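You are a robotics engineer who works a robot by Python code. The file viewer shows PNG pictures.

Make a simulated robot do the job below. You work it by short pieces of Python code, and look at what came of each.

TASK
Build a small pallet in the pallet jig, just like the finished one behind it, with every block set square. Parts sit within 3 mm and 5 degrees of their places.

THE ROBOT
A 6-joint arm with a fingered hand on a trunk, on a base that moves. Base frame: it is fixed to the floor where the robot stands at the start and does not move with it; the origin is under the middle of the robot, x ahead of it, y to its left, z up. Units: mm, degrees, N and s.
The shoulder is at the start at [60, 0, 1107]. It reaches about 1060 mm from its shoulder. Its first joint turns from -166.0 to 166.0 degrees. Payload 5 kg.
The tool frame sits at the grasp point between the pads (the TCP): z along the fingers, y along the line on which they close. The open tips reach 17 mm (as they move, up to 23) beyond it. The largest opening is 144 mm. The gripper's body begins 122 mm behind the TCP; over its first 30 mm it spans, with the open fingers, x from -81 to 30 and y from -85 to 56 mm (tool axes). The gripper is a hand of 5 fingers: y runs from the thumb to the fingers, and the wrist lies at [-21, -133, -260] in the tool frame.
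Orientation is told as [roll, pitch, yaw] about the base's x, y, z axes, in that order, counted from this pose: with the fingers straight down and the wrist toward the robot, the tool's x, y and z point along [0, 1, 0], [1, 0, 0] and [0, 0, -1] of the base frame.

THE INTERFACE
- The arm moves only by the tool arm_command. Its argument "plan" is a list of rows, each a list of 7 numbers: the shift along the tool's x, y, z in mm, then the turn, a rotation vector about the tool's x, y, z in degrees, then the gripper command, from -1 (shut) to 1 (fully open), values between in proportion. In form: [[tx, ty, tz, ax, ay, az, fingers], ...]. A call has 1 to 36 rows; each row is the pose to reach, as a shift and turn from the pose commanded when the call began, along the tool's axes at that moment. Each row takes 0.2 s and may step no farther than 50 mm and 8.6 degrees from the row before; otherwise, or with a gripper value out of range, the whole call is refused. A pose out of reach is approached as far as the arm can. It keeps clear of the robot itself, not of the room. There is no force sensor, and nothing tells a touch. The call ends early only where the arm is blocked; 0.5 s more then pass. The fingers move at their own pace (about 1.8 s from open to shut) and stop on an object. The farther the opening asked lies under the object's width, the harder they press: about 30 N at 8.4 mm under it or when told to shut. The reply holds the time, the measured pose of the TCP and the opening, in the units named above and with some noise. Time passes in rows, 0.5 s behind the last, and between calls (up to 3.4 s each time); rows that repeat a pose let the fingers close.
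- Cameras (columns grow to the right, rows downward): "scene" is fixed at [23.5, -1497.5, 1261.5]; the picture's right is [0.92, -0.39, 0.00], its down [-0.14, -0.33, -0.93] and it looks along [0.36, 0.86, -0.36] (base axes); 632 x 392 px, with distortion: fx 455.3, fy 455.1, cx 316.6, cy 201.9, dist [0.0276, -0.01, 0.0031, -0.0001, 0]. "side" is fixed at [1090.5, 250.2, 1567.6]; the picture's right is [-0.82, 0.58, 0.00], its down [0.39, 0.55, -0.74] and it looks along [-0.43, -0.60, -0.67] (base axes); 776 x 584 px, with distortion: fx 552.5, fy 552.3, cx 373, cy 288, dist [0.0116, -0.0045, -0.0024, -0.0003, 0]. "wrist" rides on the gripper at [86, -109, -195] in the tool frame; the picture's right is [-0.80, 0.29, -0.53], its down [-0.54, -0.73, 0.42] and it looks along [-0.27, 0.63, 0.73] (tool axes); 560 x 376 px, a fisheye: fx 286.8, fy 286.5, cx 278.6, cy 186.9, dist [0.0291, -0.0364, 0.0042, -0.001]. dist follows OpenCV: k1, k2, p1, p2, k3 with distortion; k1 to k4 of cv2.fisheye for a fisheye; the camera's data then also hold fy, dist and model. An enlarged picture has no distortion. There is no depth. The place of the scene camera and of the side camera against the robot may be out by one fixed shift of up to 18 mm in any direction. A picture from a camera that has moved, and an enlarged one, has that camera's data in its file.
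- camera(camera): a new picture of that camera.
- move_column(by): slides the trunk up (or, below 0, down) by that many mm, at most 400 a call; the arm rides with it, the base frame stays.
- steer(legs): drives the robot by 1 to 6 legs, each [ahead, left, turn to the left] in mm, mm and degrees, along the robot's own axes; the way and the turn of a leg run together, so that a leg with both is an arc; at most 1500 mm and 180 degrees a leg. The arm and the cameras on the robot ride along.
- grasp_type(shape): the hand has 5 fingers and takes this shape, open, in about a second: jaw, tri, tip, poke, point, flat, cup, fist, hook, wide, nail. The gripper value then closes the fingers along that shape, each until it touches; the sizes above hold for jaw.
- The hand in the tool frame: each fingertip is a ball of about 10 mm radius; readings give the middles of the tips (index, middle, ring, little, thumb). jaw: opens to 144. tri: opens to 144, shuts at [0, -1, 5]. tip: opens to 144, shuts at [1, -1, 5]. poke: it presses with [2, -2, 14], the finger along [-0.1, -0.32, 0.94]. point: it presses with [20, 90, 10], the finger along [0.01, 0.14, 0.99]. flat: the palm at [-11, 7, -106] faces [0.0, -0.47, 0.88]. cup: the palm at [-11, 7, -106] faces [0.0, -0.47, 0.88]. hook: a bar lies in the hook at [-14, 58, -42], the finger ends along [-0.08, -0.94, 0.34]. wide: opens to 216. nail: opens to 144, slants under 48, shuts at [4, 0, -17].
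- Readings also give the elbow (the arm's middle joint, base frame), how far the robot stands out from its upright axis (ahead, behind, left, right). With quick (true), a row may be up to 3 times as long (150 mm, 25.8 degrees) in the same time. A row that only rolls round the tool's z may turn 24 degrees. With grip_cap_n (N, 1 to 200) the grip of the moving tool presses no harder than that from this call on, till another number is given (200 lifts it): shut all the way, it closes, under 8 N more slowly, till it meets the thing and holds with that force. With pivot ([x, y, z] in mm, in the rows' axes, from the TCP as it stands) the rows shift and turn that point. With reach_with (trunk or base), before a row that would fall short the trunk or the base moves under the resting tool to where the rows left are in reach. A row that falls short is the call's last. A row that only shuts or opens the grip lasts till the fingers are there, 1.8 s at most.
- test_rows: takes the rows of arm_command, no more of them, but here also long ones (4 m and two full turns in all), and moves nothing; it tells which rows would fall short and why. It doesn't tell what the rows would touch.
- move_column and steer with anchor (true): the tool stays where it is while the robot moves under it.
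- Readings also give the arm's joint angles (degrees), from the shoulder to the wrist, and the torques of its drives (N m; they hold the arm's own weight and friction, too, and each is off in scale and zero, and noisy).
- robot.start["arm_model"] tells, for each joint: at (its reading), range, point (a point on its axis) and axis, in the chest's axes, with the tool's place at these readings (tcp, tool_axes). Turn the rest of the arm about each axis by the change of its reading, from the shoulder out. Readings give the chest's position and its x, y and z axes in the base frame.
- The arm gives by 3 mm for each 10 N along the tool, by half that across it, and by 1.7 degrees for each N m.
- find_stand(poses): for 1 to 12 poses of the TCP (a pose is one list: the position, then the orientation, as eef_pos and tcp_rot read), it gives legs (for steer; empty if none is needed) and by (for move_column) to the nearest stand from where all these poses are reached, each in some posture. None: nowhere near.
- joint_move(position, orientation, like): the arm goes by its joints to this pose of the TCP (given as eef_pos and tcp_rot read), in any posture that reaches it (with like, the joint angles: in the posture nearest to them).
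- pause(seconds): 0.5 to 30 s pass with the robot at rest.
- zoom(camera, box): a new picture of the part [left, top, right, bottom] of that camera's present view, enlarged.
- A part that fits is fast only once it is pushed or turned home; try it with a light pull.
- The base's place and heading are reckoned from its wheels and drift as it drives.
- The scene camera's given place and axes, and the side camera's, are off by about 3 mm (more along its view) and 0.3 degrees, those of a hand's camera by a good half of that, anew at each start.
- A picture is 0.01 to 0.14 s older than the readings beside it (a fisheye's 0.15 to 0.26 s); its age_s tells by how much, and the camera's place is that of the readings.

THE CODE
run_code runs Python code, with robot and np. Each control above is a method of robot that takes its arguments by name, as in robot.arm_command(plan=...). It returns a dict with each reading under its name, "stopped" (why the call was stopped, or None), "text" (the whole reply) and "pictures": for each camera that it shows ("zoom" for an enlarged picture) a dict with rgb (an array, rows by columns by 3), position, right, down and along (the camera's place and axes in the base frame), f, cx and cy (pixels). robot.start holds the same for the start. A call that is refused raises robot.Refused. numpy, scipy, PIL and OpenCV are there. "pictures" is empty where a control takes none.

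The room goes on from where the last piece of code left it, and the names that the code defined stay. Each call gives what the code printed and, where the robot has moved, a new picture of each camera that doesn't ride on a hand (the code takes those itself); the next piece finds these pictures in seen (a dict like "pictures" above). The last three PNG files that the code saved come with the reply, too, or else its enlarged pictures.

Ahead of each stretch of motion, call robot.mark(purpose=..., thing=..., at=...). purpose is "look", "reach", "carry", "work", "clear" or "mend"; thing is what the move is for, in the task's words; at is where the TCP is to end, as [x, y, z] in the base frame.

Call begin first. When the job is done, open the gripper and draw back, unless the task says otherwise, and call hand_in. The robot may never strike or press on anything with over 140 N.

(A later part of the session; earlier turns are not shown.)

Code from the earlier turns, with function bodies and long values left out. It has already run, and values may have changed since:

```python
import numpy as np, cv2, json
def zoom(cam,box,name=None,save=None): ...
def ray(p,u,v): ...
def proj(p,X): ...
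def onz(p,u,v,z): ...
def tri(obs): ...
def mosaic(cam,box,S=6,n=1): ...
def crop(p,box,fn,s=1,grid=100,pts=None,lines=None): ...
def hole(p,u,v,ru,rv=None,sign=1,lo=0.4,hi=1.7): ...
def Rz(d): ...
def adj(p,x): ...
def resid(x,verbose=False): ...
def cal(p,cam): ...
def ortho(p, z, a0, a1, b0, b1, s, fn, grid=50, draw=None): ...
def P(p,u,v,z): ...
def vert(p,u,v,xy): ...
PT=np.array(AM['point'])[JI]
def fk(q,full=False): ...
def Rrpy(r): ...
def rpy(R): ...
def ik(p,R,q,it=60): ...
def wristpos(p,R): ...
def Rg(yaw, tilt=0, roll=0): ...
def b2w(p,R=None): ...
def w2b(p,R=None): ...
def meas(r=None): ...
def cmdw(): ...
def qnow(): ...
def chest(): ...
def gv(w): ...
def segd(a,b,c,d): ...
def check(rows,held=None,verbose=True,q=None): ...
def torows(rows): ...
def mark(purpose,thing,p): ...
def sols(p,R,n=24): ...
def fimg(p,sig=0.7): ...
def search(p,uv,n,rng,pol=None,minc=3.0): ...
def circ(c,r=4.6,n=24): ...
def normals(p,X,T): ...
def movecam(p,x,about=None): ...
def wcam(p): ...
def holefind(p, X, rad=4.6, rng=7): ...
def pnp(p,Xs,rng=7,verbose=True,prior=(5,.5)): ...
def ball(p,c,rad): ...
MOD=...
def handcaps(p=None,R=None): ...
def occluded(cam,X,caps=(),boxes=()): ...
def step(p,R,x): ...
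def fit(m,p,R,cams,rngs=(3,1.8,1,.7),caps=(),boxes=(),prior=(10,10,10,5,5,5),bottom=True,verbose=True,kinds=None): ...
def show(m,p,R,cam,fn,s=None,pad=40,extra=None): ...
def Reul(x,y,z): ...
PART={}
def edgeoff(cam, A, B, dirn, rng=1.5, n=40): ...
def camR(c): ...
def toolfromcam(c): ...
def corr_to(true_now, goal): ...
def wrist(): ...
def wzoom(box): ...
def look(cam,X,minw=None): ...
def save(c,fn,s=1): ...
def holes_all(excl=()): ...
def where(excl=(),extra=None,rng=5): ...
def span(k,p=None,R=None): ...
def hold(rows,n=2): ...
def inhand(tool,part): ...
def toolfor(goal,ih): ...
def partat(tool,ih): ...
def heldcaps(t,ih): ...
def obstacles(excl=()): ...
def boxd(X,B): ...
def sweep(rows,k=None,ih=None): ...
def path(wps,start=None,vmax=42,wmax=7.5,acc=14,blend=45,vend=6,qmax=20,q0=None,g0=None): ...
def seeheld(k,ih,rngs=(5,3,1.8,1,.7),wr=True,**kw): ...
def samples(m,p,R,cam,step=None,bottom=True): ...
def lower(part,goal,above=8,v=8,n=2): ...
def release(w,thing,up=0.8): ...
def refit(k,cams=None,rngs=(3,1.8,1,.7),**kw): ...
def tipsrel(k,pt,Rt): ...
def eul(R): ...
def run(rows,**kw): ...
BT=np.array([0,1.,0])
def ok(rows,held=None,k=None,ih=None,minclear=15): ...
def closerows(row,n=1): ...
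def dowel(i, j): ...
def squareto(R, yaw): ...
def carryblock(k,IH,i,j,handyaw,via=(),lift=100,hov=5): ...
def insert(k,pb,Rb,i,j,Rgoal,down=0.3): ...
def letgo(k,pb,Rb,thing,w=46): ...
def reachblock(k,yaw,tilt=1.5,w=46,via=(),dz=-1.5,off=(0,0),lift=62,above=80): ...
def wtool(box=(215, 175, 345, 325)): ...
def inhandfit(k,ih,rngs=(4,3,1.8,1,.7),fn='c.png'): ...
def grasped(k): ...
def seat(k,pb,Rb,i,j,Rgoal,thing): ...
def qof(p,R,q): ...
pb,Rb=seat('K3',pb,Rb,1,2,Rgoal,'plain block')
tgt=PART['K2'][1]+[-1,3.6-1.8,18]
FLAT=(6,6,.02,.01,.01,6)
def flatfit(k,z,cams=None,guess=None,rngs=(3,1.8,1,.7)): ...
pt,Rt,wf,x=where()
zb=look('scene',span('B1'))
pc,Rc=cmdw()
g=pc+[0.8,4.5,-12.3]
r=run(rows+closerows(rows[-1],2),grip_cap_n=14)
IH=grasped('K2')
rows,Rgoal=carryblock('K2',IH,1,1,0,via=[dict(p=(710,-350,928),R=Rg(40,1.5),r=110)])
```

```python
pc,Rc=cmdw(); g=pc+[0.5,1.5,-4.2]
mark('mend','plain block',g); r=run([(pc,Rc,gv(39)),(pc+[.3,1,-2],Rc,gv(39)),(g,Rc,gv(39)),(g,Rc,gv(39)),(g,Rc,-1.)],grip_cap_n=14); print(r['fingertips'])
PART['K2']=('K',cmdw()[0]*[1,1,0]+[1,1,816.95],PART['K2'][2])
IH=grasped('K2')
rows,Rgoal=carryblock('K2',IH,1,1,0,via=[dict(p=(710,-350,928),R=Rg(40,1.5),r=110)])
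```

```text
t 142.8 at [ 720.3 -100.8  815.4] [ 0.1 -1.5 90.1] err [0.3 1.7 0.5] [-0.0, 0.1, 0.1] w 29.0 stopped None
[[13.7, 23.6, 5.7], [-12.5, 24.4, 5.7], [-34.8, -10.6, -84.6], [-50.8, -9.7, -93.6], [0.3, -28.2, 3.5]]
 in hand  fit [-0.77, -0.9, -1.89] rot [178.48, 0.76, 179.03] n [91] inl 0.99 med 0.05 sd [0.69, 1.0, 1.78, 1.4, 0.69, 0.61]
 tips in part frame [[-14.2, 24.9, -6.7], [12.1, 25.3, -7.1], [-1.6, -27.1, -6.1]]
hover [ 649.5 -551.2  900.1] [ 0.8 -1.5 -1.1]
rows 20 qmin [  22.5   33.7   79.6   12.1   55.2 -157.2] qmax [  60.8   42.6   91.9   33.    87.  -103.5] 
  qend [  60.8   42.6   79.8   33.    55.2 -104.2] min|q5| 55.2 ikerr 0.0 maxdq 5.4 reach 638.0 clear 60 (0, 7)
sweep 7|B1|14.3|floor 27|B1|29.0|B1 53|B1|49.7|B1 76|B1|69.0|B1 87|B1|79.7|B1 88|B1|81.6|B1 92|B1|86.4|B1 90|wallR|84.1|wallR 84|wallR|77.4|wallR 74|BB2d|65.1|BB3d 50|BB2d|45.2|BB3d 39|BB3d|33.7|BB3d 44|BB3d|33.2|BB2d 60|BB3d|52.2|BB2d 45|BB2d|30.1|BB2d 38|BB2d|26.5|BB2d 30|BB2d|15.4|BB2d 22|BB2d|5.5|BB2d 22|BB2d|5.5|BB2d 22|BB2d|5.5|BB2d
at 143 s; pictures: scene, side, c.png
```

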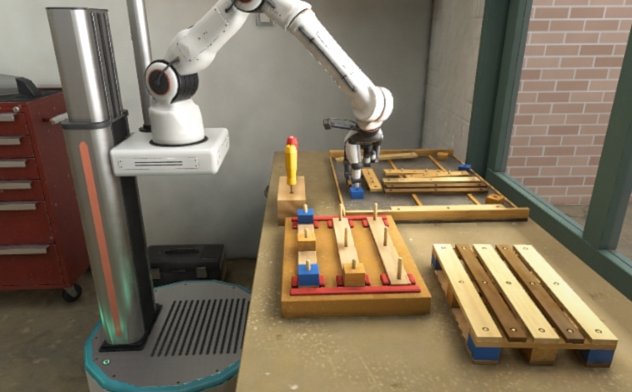

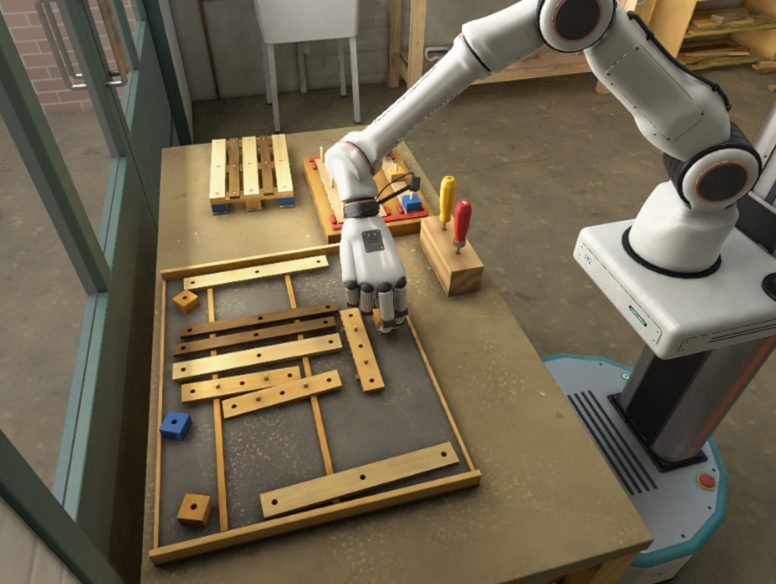

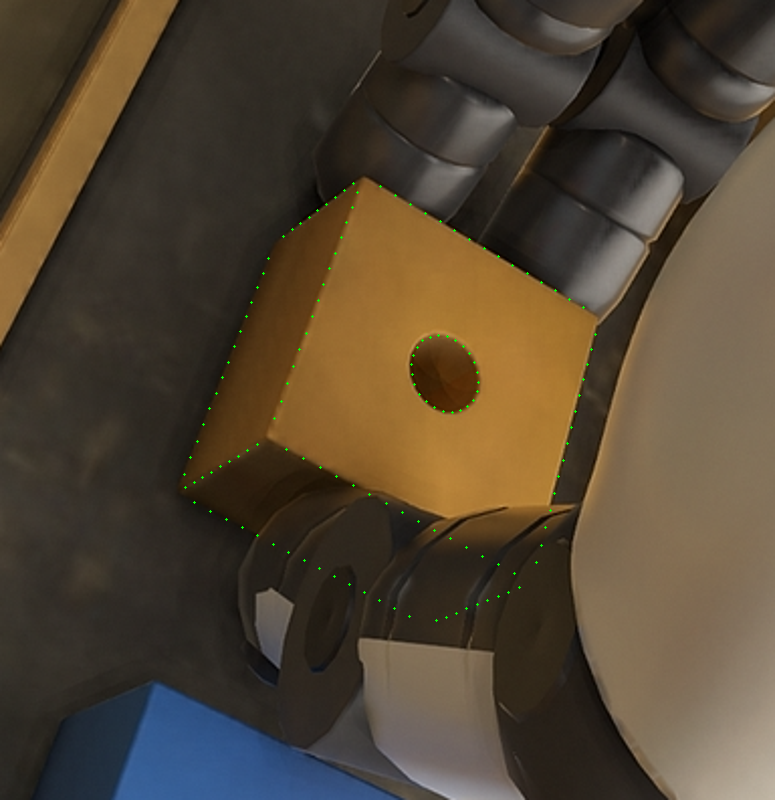

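```python
mark('carry','plain block',rows[-1][0]); r=run(rows); print(r['fingertips'])
pb,Rb=seeheld('K2',IH); print('dowel',dowel(1,1))
za=cal(zoom('side',[0,100,400,584]),'side'); zb=cal(zoom('scene',[420,60,632,300]),'scene')
def lines_on(cam,fn,s=1):
    L=[]
    for a,z in [(1156,786),(1200,786),(1200,850),(1200,950)]: L.append(proj(cam,[[a,b,z] for b in np.linspace(-900,380,20)]))
    crop(cam,[0,0,cam['rgb'].shape[1],cam['rgb'].shape[0]],fn,s=s,lines=L)
lines_on(za,'b.png',1.3); lines_on(zb,'c.png',1.5)
```

```text
t 147.1 at [ 650.7 -550.1  900.3] [ 1.1 -1.6 -1.3] err [1.2 1.1 0.2] [0.32, -0.1, -0.22] w 29.0 stopped None
[[13.7, 23.6, 5.7], [-12.4, 24.5, 6.1], [-36.9, -6.5, -93.2], [-53.1, -7.8, -100.4], [1.2, -27.9, 4.4]]
 expect [ 649.8 -550.9  902.2] [0.1, 0.32, -90.32]
  fit [651.04, -550.57, 902.15] rot [0.16, 0.56, -90.56] n [91, 110] inl 0.95 med 0.07 sd [0.14, 0.17, 0.09, 0.33, 0.51, 0.49]
dowel [ 649.8 -551.   831. ]
at 147 s; pictures: scene, side, a.png, b.png, c.png
```

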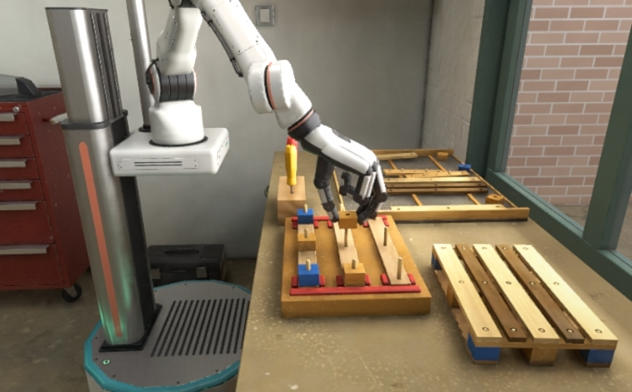

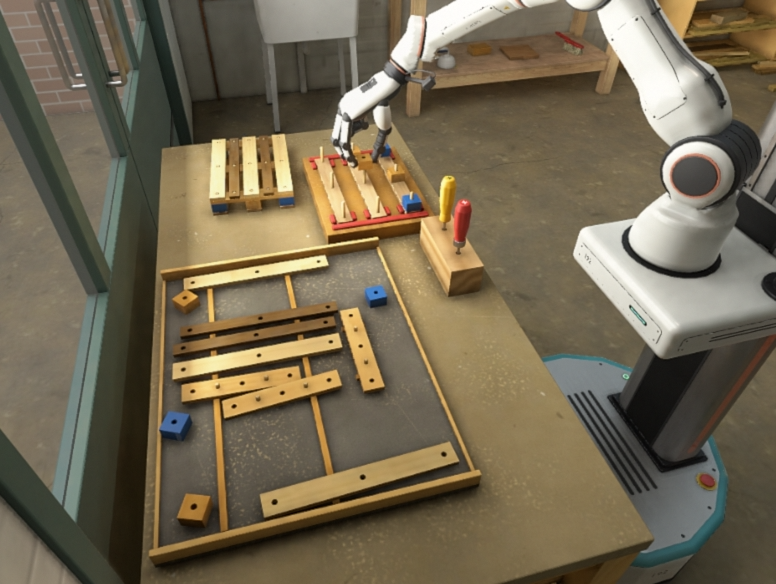

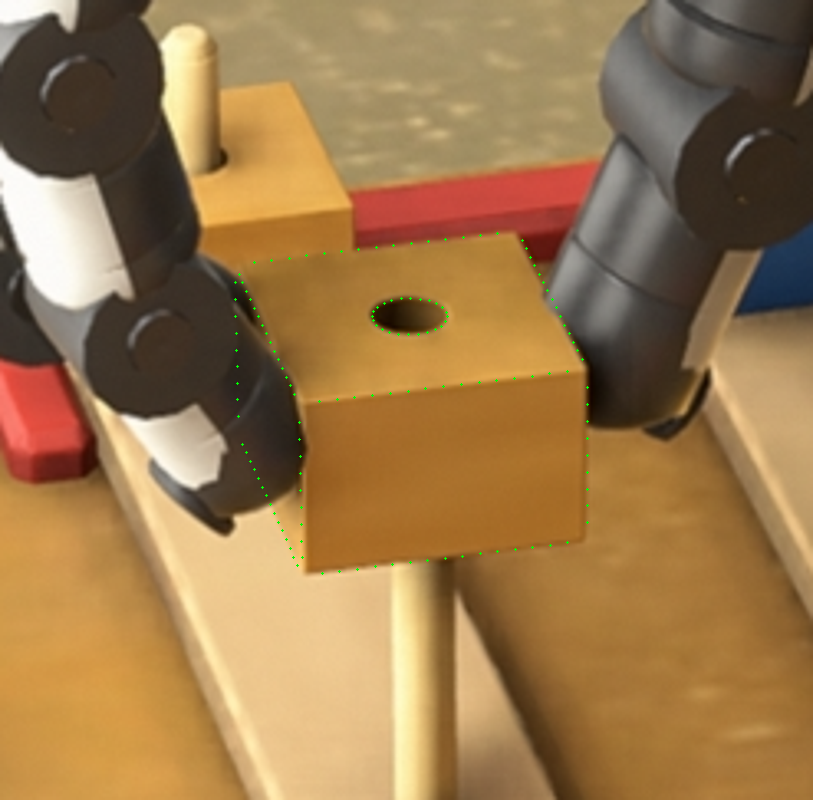

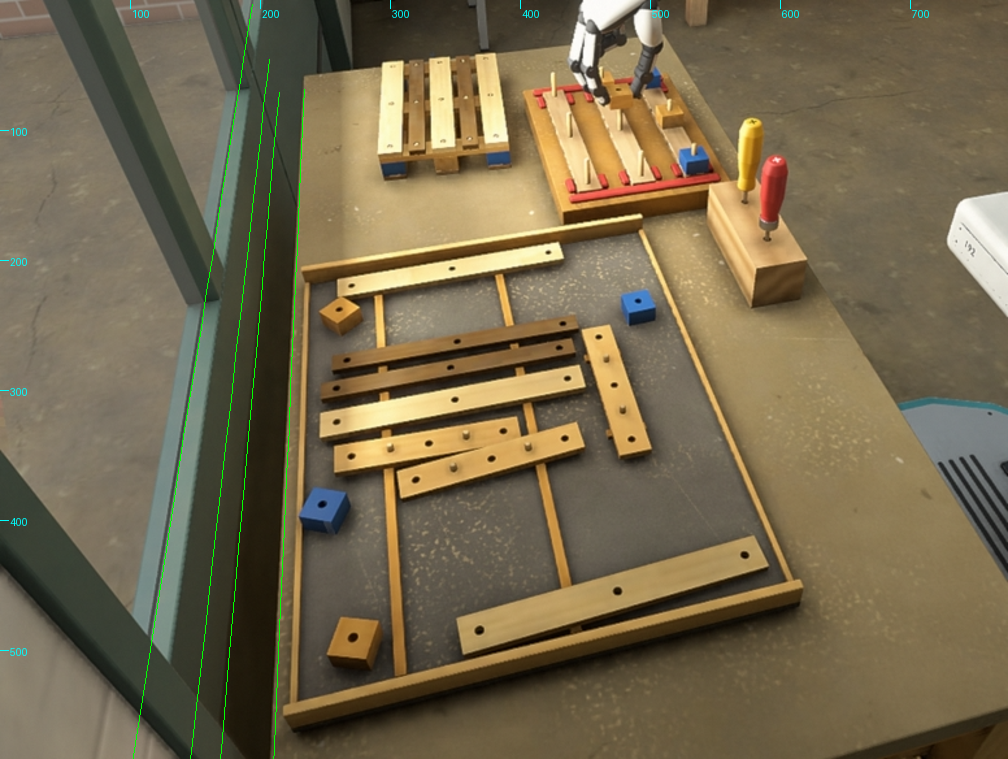

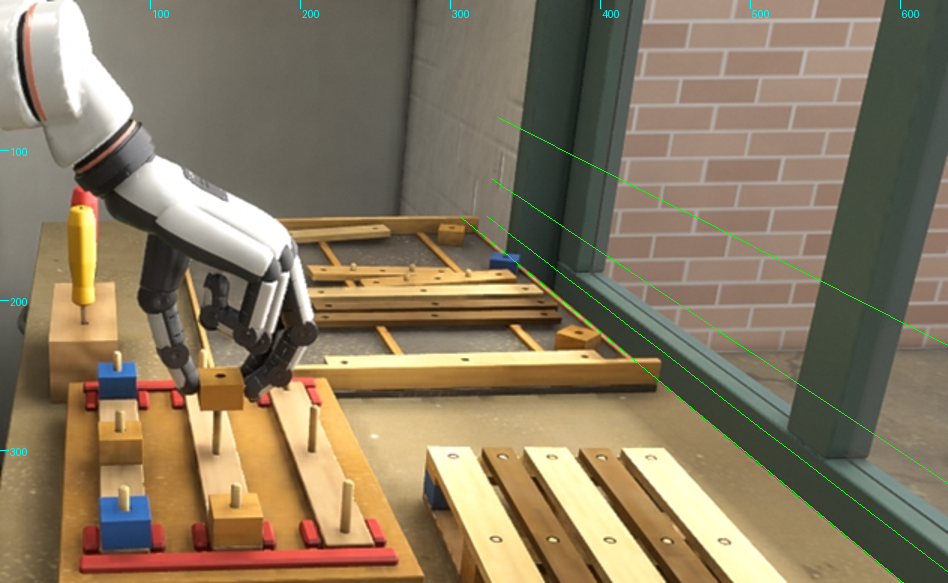

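```python
print('mullion',tri([(za,218/1.3,299/1.3),(zb,790/1.5,431/1.5)]))
def planes(c1,l1,c2,l2):
    out=[]
    n=[]
    for c,l in ((c1,l1),(c2,l2)):
        o,d=ray(c,*l[0]); _,d2=ray(c,*l[1]); nn=np.cross(d,d2); n.append((nn/np.linalg.norm(nn),o))
    A=np.array([n[0][0][:2],n[1][0][:2]]); 
    return np.linalg.solve(A,[n[i][0]@(n[i][1]-[0,0,900]) for i in (0,1)])
print('post edge (a,b)',planes(za,[(0,553/1.3),(200/1.3,759/1.3)],zb,[(533/1.5,5/1.5),(506/1.5,250/1.5)]), planes(za,[(0,430/1.3),(245/1.3,759/1.3)],zb,[(580/1.5,5/1.5),(558/1.5,265/1.5)]))
pb,Rb=seat('K2',pb,Rb,1,1,Rgoal,'plain block')
letgo('K2',pb,Rb,'plain block')
cams=[look('side',span('K4'))]; flatfit('K4',816.95,cams); flatfit('B1',816.95,guess=(721,-169,816.95),rngs=(5,3,1.8,1,.7),cams=[look('side',span('B1'))])
```

```text
mullion (array([1267.1, -381.1,  755.4]), [0.13835114863166198, 0.13835114863145379])
post edge (a,b) [1199.8  281.4] [1237.  180.]
t 149.2 at [ 649.  -550.9  853. ] [ 0.1 -1.4 -0.6] err [0.7 0.8 0.7] [-0.12, -0.05, -0.01] w 28.8 stopped None
 expect [ 649.3 -551.3  854.9] [-0.05, -0.44, -89.89]
  fit [649.66, -551.16, 854.65] rot [0.04, -0.07, -90.31] n [82, 106] inl 0.89 med 0.07 sd [0.14, 0.17, 0.09, 0.36, 0.55, 0.51]
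 seat: off [-0.11, -0.16, 0.15] yaw -0.31
t 150.9 at [ 648.5 -550.7  852.8] [ 0.1 -1.4 -0.6] err [0.2 1.  0.5] [-0.12, -0.05, -0.01] w 43.4 stopped None
K4  fit [1091.09, -246.66, 816.95] rot [0.0, 0.0, -50.75] n [141] inl 1.00 med 0.07 sd [0.12, 0.16, 0.06, 0.03, 0.03, 0.43]
B1  fit [720.85, -167.2, 816.95] rot [0.0, 0.0, 2.37] n [141] inl 1.00 med 0.07 sd [0.11, 0.16, 0.06, 0.03, 0.03, 0.6]
at 151 s; pictures: scene, side, a.png, b.png
```

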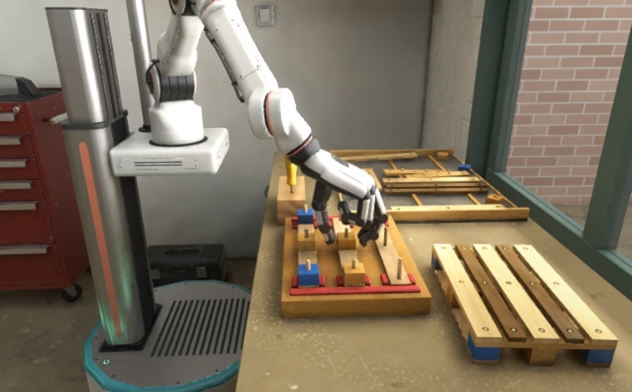

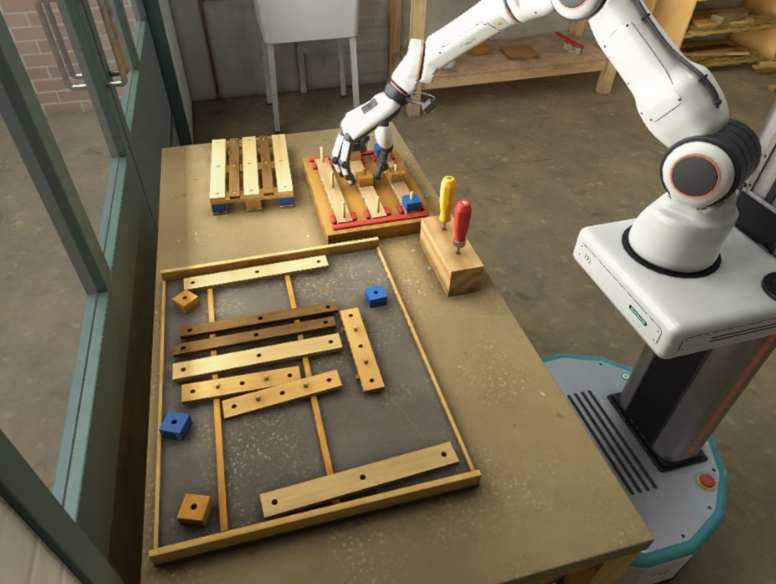

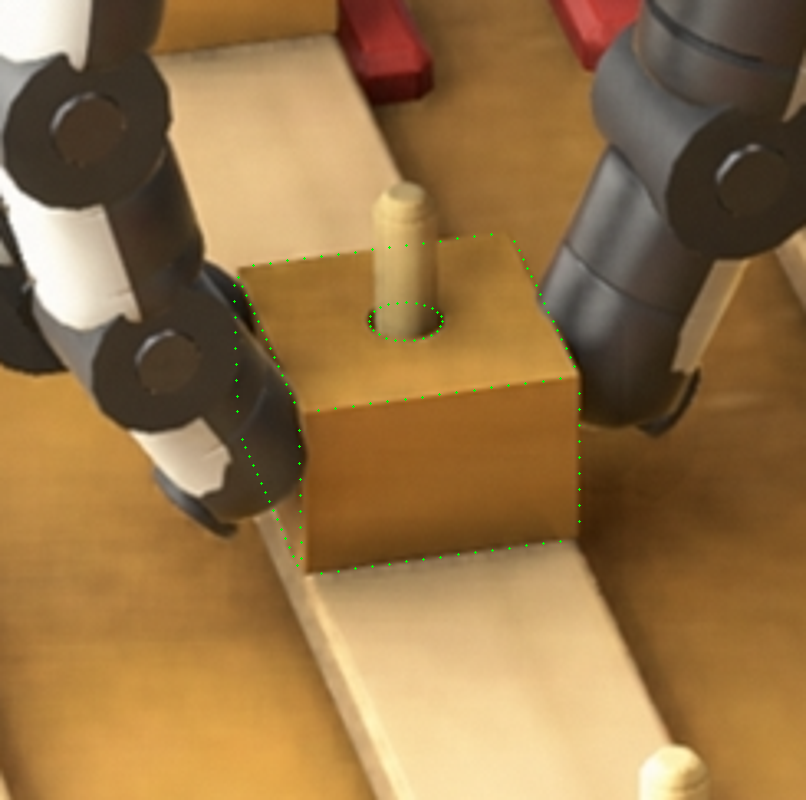

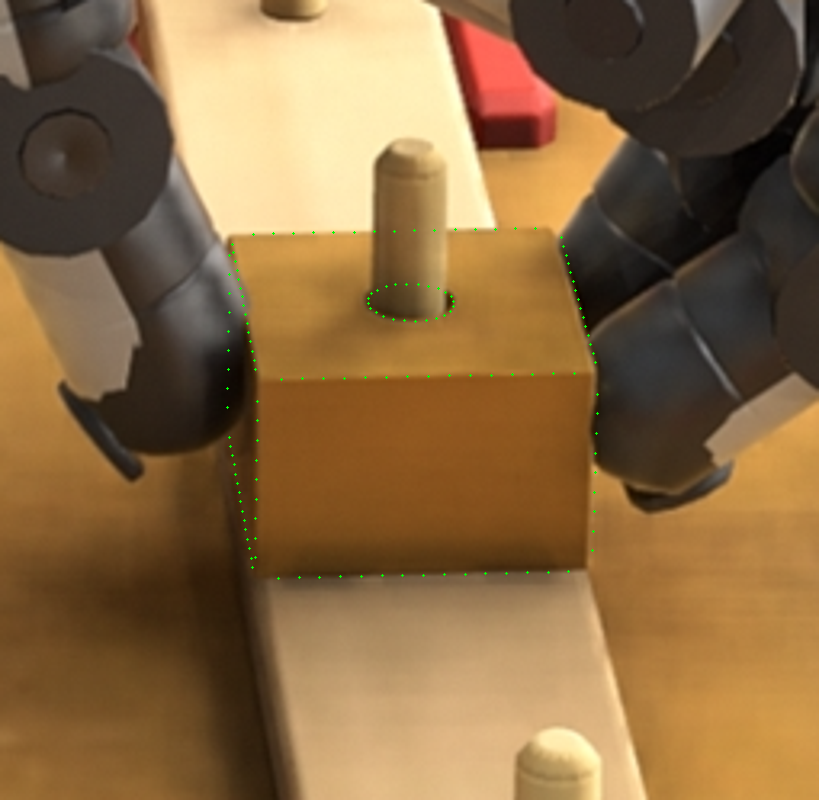

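```python
cp,cR=chest(); sh=cp+cR@PT[1]; print(sh)
for k,ys in (('K4',(-50,-45,-40,-35,-30)),('K5',(-20,-15,-10,-5)),('B4',(-25,-20,-15,-10))):
    for tilt in (6,8,10):
        print(k,tilt,[(y,round(np.linalg.norm(wristpos(PART[k][1]+[0,0,-2.8],Rg(y,tilt))-sh))) for y in ys])
def tipsW(p,R,w): 
    T=np.array([[12.2,w/2+10,5.5],[-12.2,w/2+10,5.5],[0,-w/2-11,4]]); return T@R.T+p
for y in (-45,-40,-35):
    p=PART['K4'][1]+[0,0,-2.8]; T=tipsW(p,Rg(y,8),48); print(y,T.tolist(),[boxd(t[None],obstacles(['K4'])) for t in T],[boxd(t[None],[b for b in obstacles() if b[0]=='K4']) for t in T])
```

```text
[ 197.1  -21.4 1108.8]
K4 6 [(-50, 785), (-45, 778), (-40, 772), (-35, 767), (-30, 764)]
K4 8 [(-50, 779), (-45, 771), (-40, 765), (-35, 760), (-30, 757)]
K4 10 [(-50, 774), (-45, 765), (-40, 758), (-35, 753), (-30, 749)]
K5 6 [(-20, 773), (-15, 766), (-10, 761), (-5, 757)]
K5 8 [(-20, 767), (-15, 760), (-10, 754), (-5, 749)]
K5 10 [(-20, 761), (-15, 753), (-10, 747), (-5, 742)]
B4 6 [(-25, 770), (-20, 764), (-15, 760), (-10, 757)]
B4 8 [(-25, 763), (-20, 757), (-15, 752), (-10, 749)]
B4 10 [(-25, 757), (-20, 750), (-15, 745), (-10, 742)]
-45 [[1124.0643883334146, -262.3773268280224, 813.4342344347086], [1106.8109828724628, -279.6307322889741, 813.4342344347086], [1066.97452684239, -222.54087079794954, 805.3166925715765]] [(20.4, 'floor'), (13.0, 'W1'), (12.3, 'floor')] [(15.1, 'K4'), (17.5, 'K4'), (16.0, 'K4')]
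-40 [[1125.309187273945, -259.4434845711195, 813.4342344347086], [1109.6251695975936, -278.13496898322256, 813.4342344347086], [1064.9645940280589, -224.73432756480716, 805.3166925715765]] [(20.4, 'floor'), (15.9, 'W1'), (12.3, 'floor')] [(13.6, 'K4'), (18.1, 'K4'), (15.5, 'K4')]
-35 [[1126.293548177687, -256.4123150935219, 813.4342344347086], [1112.2982831307215, -276.39962497417326, 813.4342344347086], [1063.153481968602, -227.09461475375014, 805.3166925715765]] [(20.4, 'floor'), (18.7, 'W1'), (12.3, 'floor')] [(12.3, 'K4'), (18.5, 'K4'), (14.9, 'K4')]
at 151 s; pictures: none, as the robot has not moved
```

```python
pc,Rc=cmdw(); RK=Rg(-38,8.7); GK=PART['K4'][1]+[0,0,-2.7]-2.5*RK[:,0]*[1,1,0]+Rz(-38)@[0.3,0,0]; tgt=GK+[0,0,26]-BT
rows=hold(path([dict(p=pc+[0,0,65],v=26,r=30),dict(p=(860,-400,925),R=Rg(-18,5),r=120),dict(p=tgt+[-8,0,50],R=RK,w=48,r=40),dict(p=tgt,v=16)],vmax=46)); ok(rows)
print(robot.test_rows(plan=torows(rows+[(GK-BT,RK,0.)]))['text'])
mark('reach','plain block',tgt); r=run(rows); print(r['fingertips'],r['joint angles'],r['trunk travel left (down, up)'])
pt,Rt,wf,x=where(); tipsrel('K4',pt,Rt); save(wf,'c.png',2)
```

```text
rows 21 qmin [  10.9   37.    30.   -44.7   18.2 -107.3] qmax [60.8 76.1 86.5 38.6 54.3 37.3] 
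  qend [ 10.9  76.1  30.  -44.7  42.2  37.3] min|q5| 18.2 ikerr 0.0 maxdq 19.6 reach 758.0 clear 138 (18, 0)
sweep 5|K2 22|BB2d 32|BB2d 32|BB3d 45|BB3d 52|BB3d 43|BB3d 66|BB3d 91|wallR 77|wallR 70|wallR 65|wallR 65|wallR 62|wallR 60|K4 46|K4 32|K4 18|K4 10|K4 10|K4 10|K4
every row is in reach
fingertips at the last pose, as now bent (base frame): [[952.0, -639.0, 811.0], [931.0, -653.0, 811.0], [882.0, -617.0, 889.0], [867.0, -624.0, 899.0], [907.0, -590.0, 802.0]]
t 155.9 at [1089.5 -248.1  840.3] [  0.2  -8.5 -37.9] err [-0.3  1.7  0.1] [0.28, 0.04, 0.13] w 45.0 stopped None
[[13.1, 34.2, 6.4], [-11.4, 34.1, 5.8], [-34.8, -10.5, -79.6], [-50.8, -11.7, -88.1], [0.1, -34.4, 5.3]] [10.9, 76.7, 0.0, 29.0, -44.1, 42.7, 36.3] [-516.0, 74.0]
pnp 4 [-1.85, 0.75, 0.04, -0.0, -0.01, 0.05] res px [0.91, 0.13, 0.05, 0.02]
 true tcp [1089.9 -248.1  840.5] [0.04, -8.56, -37.79] | vs cam-reading [-1.7  0.8  0. ] vs reading [ 0.5 -0.   0.2] vs cmd [0.1 1.7 0.2]
 tips in part frame [[31.3, 18.8, 22.3], [36.6, -5.1, 22.9], [-32.0, -9.1, 13.2]]
at 156 s; pictures: scene, side, c.png
```

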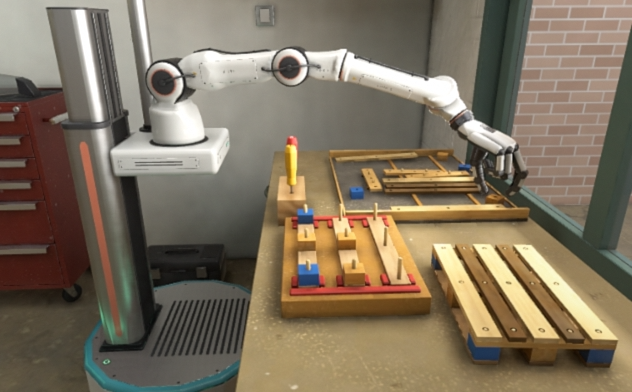

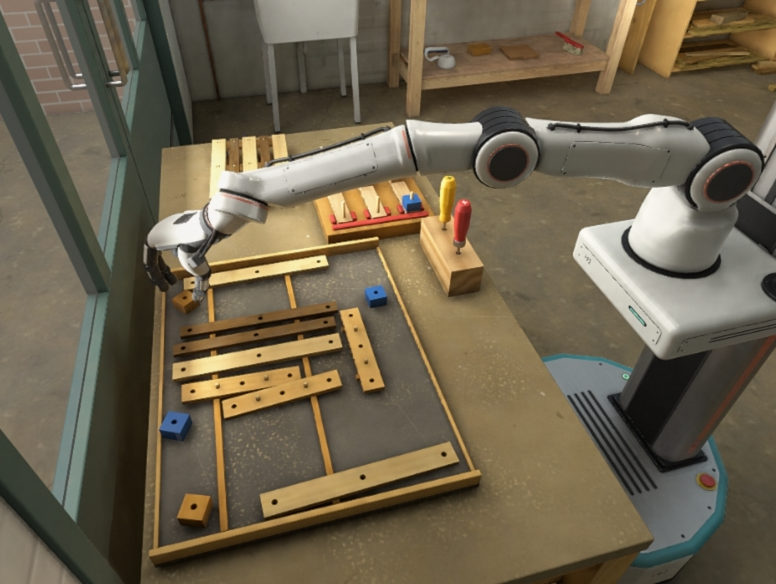

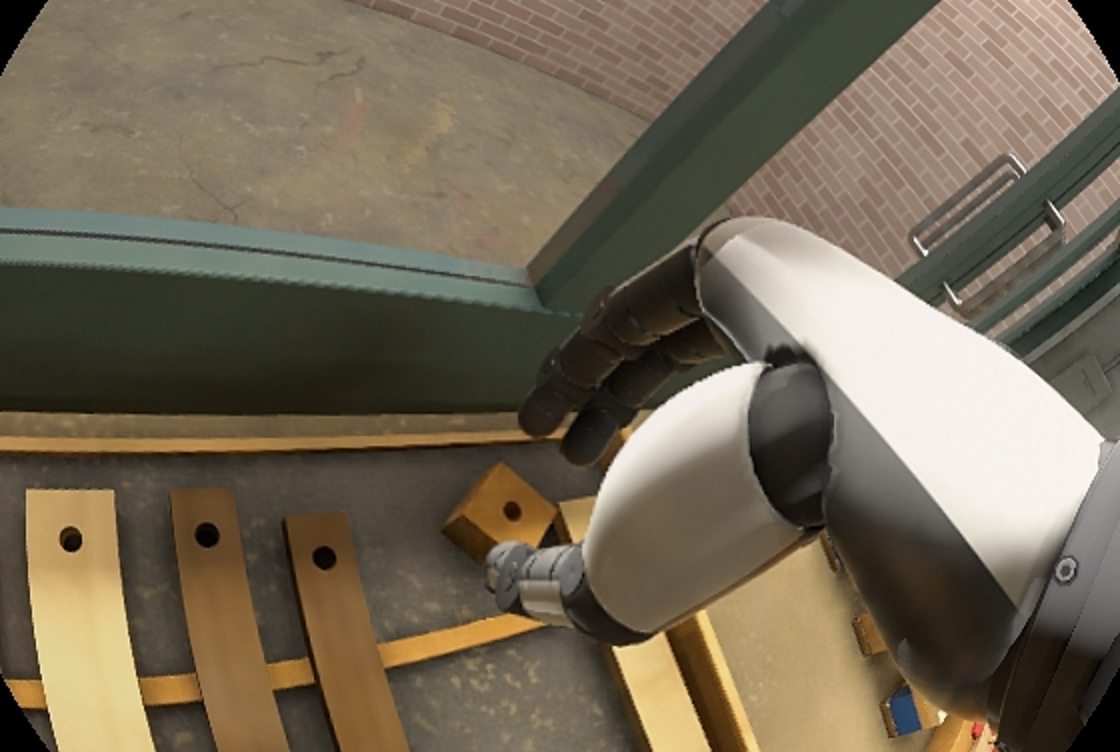

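```python
pc,Rc=cmdw(); g=pc+[-.3,-.4,-26.4]
rows=path([dict(p=g,v=10)],vend=3,acc=6); check(rows)
mark('reach','plain block',g); r=run(rows+closerows(rows[-1],2),grip_cap_n=14); print(r['fingertips'],r['joint angles'],r['trunk travel left (down, up)'])
t,p,R=PART['K4']; PART['K4']=(t,p,Rz(-42))
IH=grasped('K4')
cams=[look('side',span('K4')),look('scene',span('K4'))]; PART['K4']=(t,)+partat(meas(),IH); refit('K4',cams); show(MOD['K'],*PART['K4'][1:],cams[0],'a.png',pad=100); show(MOD['K'],*PART['K4'][1:],cams[1],'b.png',pad=100)
```

```text
rows 4 qmin [ 11.   76.3  29.4 -45.3  40.4  37.9] qmax [ 11.1  78.5  30.4 -44.8  41.4  39.2] 
  qend [ 11.1  78.5  29.4 -45.3  40.4  39.2] min|q5| 40.4 ikerr 0.0 maxdq 1.6 reach 759.0 clear 126 (3, 0)
t 158.0 at [1090.4 -248.2  815.2] [  0.2  -8.5 -37.9] err [0.9 2.1 1.4] [0.28, 0.04, 0.13] w 32.1 stopped None
[[11.8, 24.8, 5.6], [-11.6, 25.3, 6.6], [-34.8, -10.5, -79.6], [-50.8, -11.7, -88.1], [-0.4, -30.2, 4.6]] [10.9, 79.8, 0.0, 26.7, -44.5, 41.9, 37.3] [-516.0, 74.0]
 in hand  fit [1.83, -0.56, -2.01] rot [179.56, -8.21, 91.3] n [101] inl 1.00 med 0.03 sd [0.59, 0.88, 1.54, 0.91, 0.58, 0.4]
 tips in part frame [[26.0, 10.6, -3.9], [27.1, -12.8, -4.9], [-28.3, -2.8, -10.8]]
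K4  fit [1090.86, -245.97, 817.21] rot [0.01, -0.48, -39.43] n [106, 74] inl 0.99 med 0.05 sd [0.11, 0.14, 0.09, 0.4, 0.45, 0.37]
at 158 s; pictures: scene, side, c.png, a.png, b.png
```

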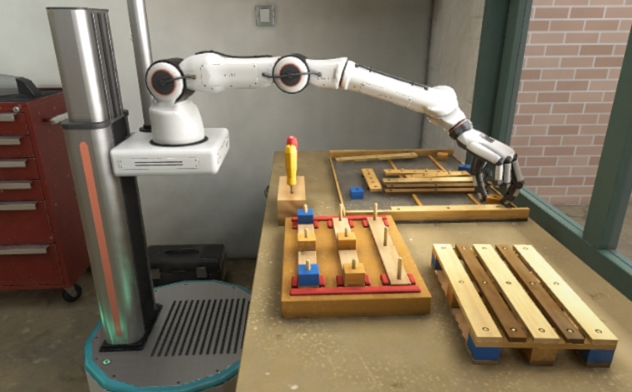

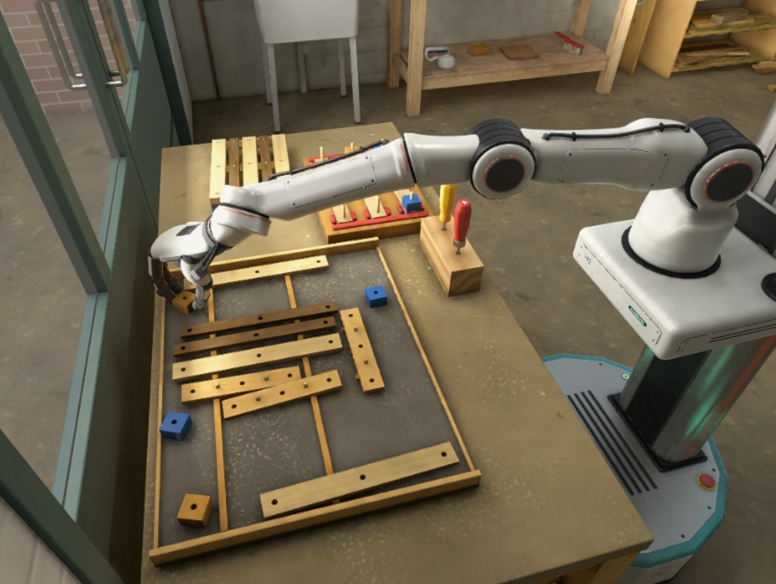

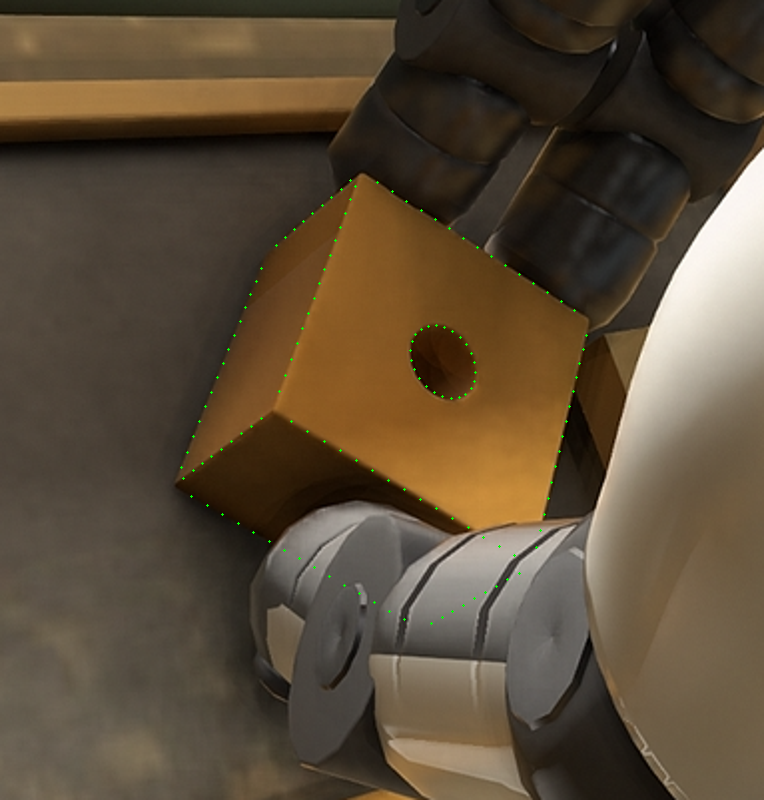

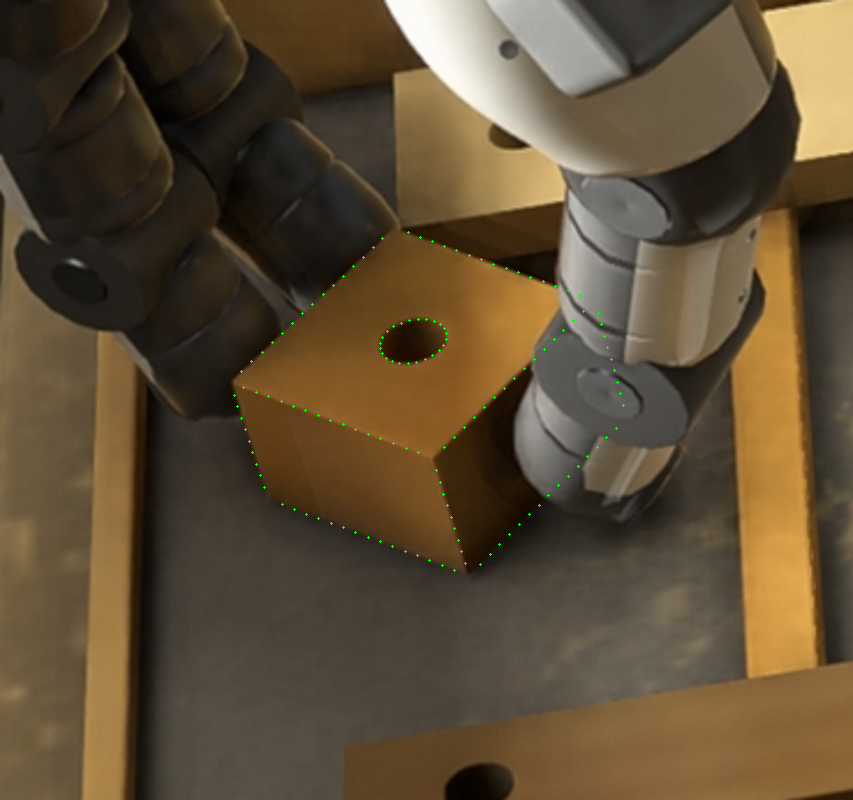

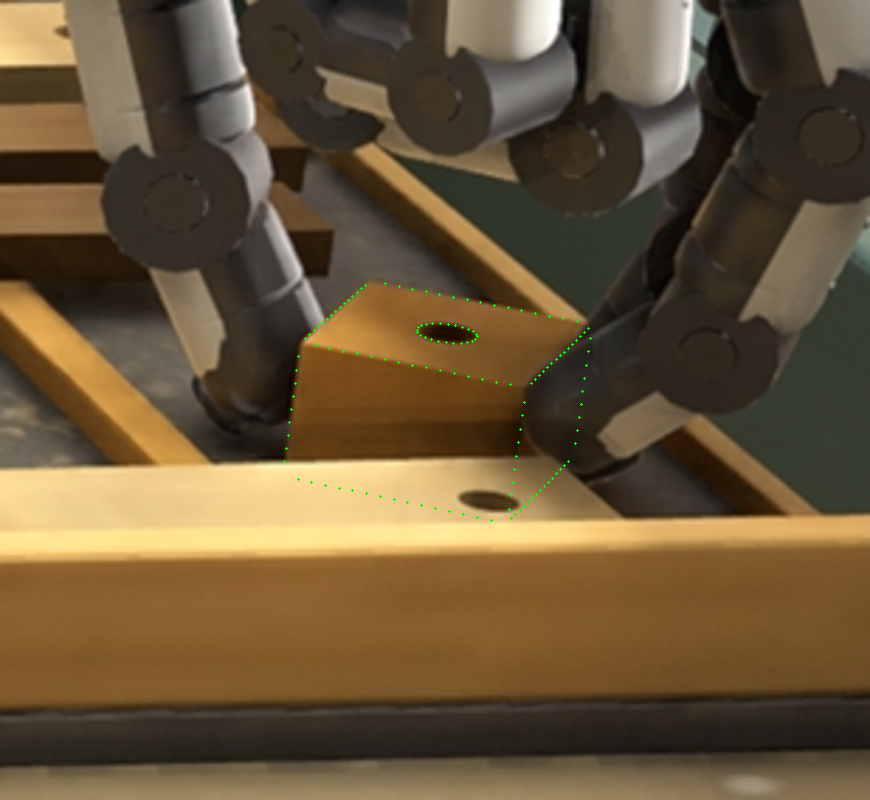

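```python
rows,Rgoal=carryblock('K4',IH,1,0,0,via=[dict(p=(860,-385,922),R=Rg(-4,8.5),r=120)],lift=90)
d=dowel(1,0); tg=toolfor((d+[0,0,23],Rgoal),IH); check(path([dict(p=tg[0],R=tg[1])],start=rows[-1][:2],q0=check(rows,verbose=False)[-1,:6]),q=check(rows,verbose=False)[-1,:6]);
```

```text
hover [ 650.  -422.   900.1] [ 0.3 -8.2  1.1]
rows 20 qmin [  11.1   25.9   30.2  -44.9   16.8 -124.4] qmax [ 56.8  76.9 108.   57.6  47.   38.3] 
  qend [  56.8   27.6  108.    57.6   46.6 -124.4] min|q5| 16.8 ikerr 0.0 maxdq 20.0 reach 758.0 clear 72 (17, 7)
sweep 10|W1|6.8|W1 34|W1|25.0|W1 60|wallR|51.3|W1 72|wallR|66.1|wallR 72|wallR|63.4|wallR 73|wallR|63.8|wallR 70|wallR|65.5|wallR 71|wallR|67.1|wallR 72|wallR|68.8|wallR 78|wallR|71.0|wallR 86|wallR|76.0|wallR 59|BB3d|63.4|BB3d 34|BB3d|31.0|BB3d 40|BB3d|27.7|BB3d 32|BB2d|30.8|BB2d 32|BB2d|26.5|BB2d 27|BB2d|15.6|BB2d 20|BB2d|5.6|BB2d 20|BB2d|5.6|BB2d 20|BB2d|5.6|BB2d
rows 3 qmin [  56.6   29.1  108.1   59.8   44.6 -132. ] qmax [  56.8   32.8  108.2   64.6   45.9 -126.7] 
  qend [  56.6   32.8  108.1   64.6   44.6 -132. ] min|q5| 44.6 ikerr 0.0 maxdq 3.5 reach 514.0 clear 31 (2, 7)
at 158 s; pictures: scene, side
```

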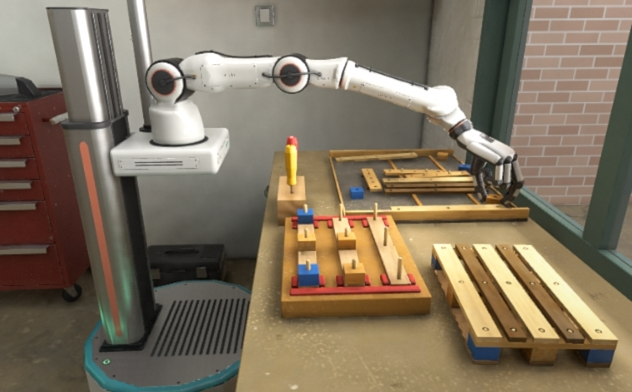

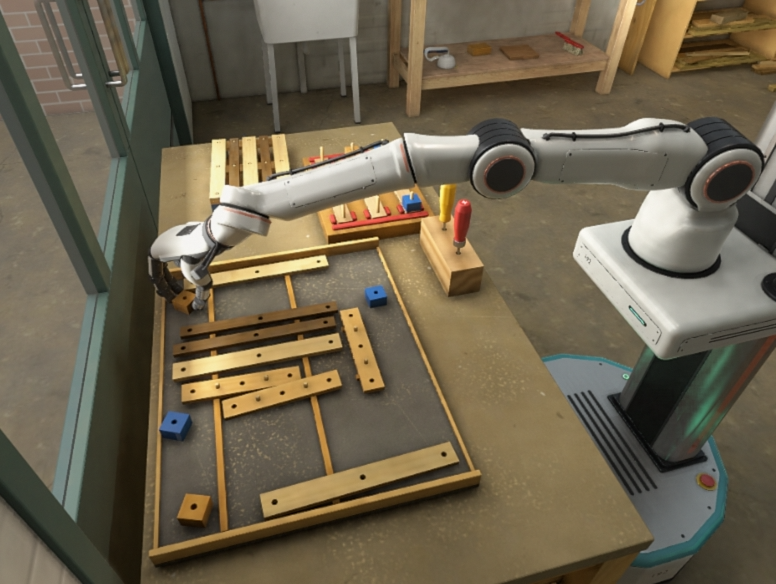

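```python
mark('carry','plain block',rows[-1][0]); r=run(rows); print(r['fingertips'])
pb,Rb=seeheld('K4',IH); print('dowel',dowel(1,0)); ih2=inhandfit('K4',IH)
```

```text
t 162.7 at [ 651.4 -422.   899.3] [ 0.4 -8.   1.1] err [ 1.4 -0.  -0.8] [0.13, 0.22, -0.03] w 29.1 stopped None
[[13.5, 24.7, 6.0], [-11.6, 25.3, 6.6], [-34.6, -5.9, -93.0], [-51.9, -8.1, -100.0], [-0.6, -28.8, 3.6]]
 expect [ 650.5 -420.2  901.2] [0.13, 0.22, -0.13]
  fit [650.82, -420.55, 902.3] rot [0.69, -1.29, 0.48] n [98, 110] inl 0.92 med 0.06 sd [0.11, 0.16, 0.08, 0.34, 0.48, 0.45]
dowel [ 650.3 -419.2  831. ]
 in hand  fit [1.71, -0.23, -2.14] rot [179.94, -7.45, 90.79] n [99] inl 0.95 med 0.04 sd [0.58, 0.89, 1.57, 0.97, 0.64, 0.58]
at 163 s; pictures: scene, side, a.png, b.png, c.png
```

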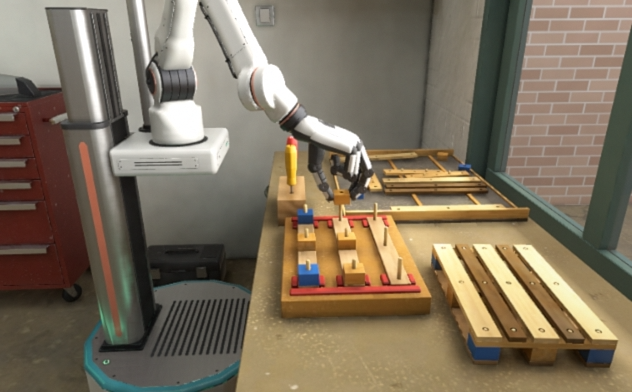

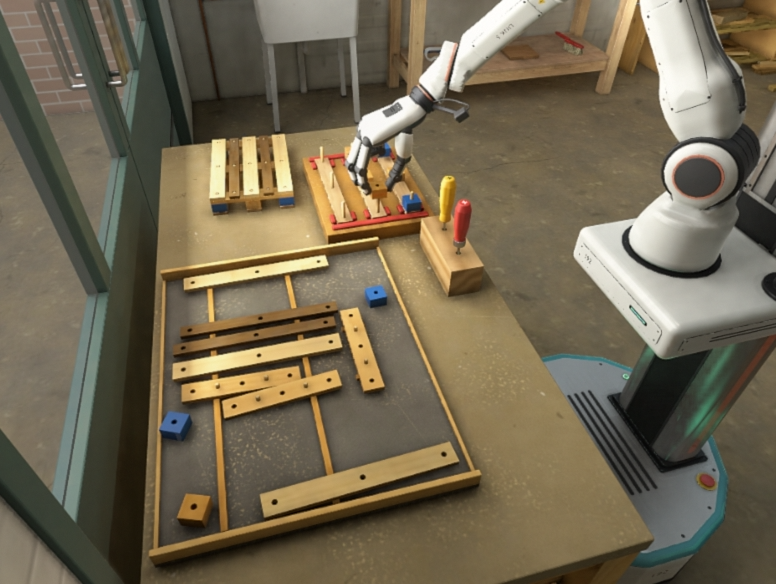

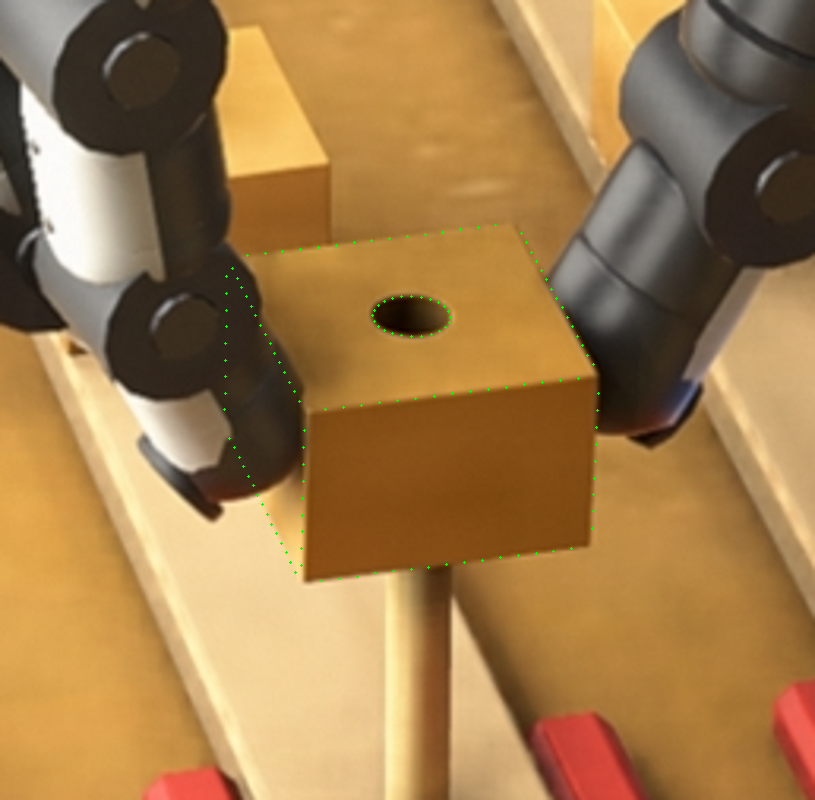

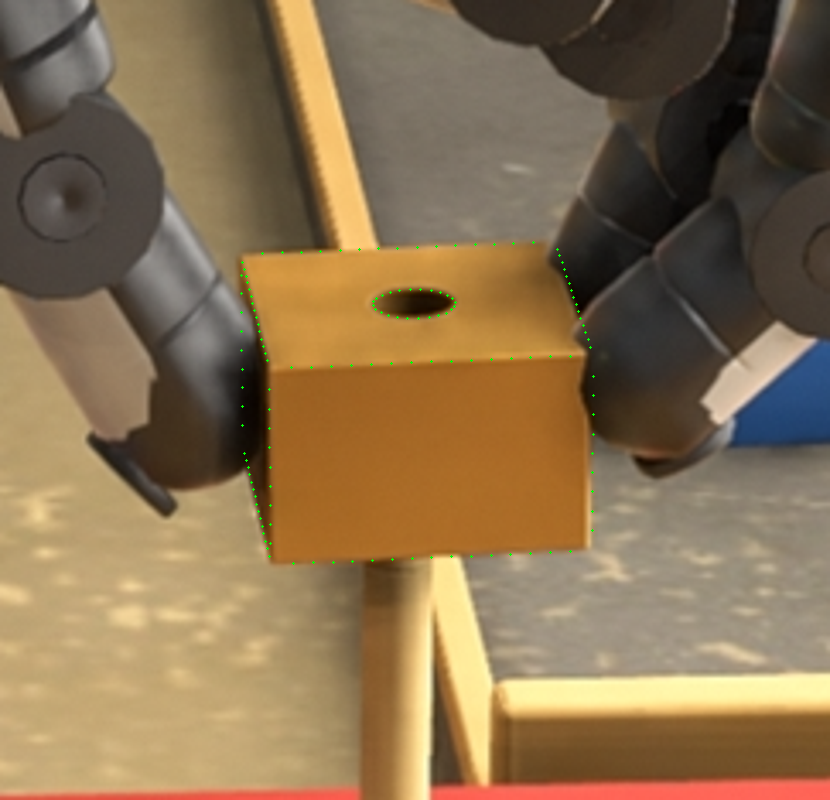

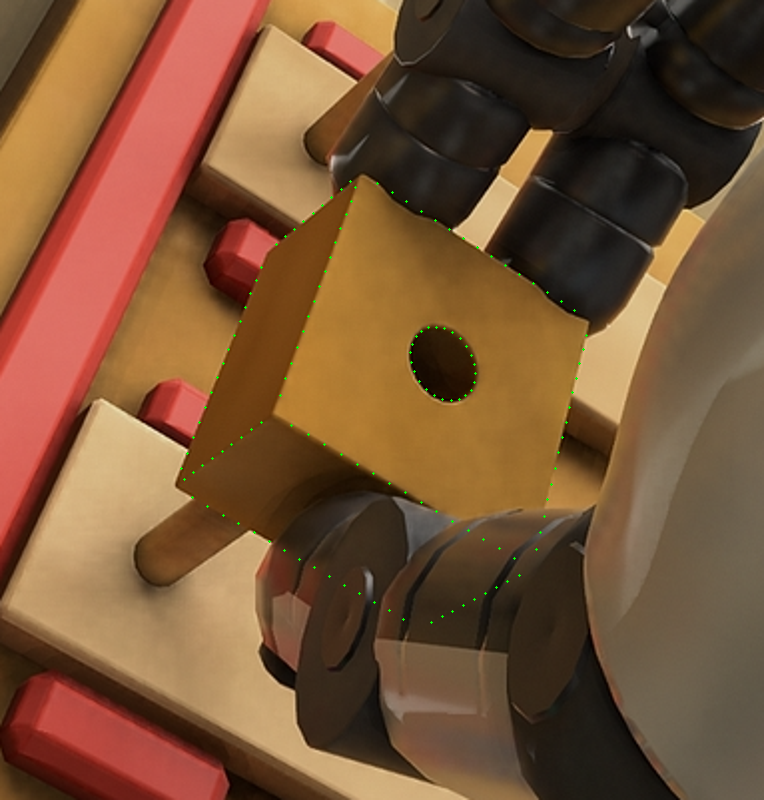

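```python
pb,Rb=seat('K4',pb,Rb,1,0,Rgoal,'plain block')
letgo('K4',pb,Rb,'plain block',w=44)
rows=reachblock('B1',2.4,dz=-2.5,w=45,lift=68,via=[dict(p=(712,-330,922),R=Rg(2,3),r=70)],off=(0,-.5))
```

```text
t 164.6 at [ 651.1 -419.8  852.7] [-0.5 -6.9  0.7] err [1.7 0.9 0.6] [-0.08, 0.02, 0.04] w 29.3 stopped None
 expect [ 650.6 -418.3  855.7] [-0.21, -0.2, -0.03]
  fit [650.79, -417.99, 855.61] rot [0.1, 0.1, 0.26] n [94, 96] inl 0.93 med 0.05 sd [0.12, 0.16, 0.09, 0.35, 0.47, 0.45]
 seat: off [0.5, 1.26, 1.11] yaw 0.26
t 166.1 at [ 650.9 -418.6  852.9] [-0.5 -6.9  0.7] err [1.6 2.2 0.8] [-0.08, 0.02, 0.04] w 42.9 stopped None
rows 15 qmin [  24.6   15.9  108.6   53.    18.9 -137.7] qmax [  55.8   30.9  125.2  105.1   44.4 -101. ] 
  qend [  24.6   25.8  124.9  105.1   20.2 -137.7] min|q5| 18.9 ikerr 0.0 maxdq 7.6 reach 512.0 clear 28 (14, 3)
sweep 4|K4 17|K4 29|BB2d 37|BB2d 55|BB3d 77|wallR 82|wallR 78|B1 66|B1 53|B1 39|B1 24|B1 11|B1 4|B1 4|B1
at 166 s; pictures: scene, side, a.png, b.png
```

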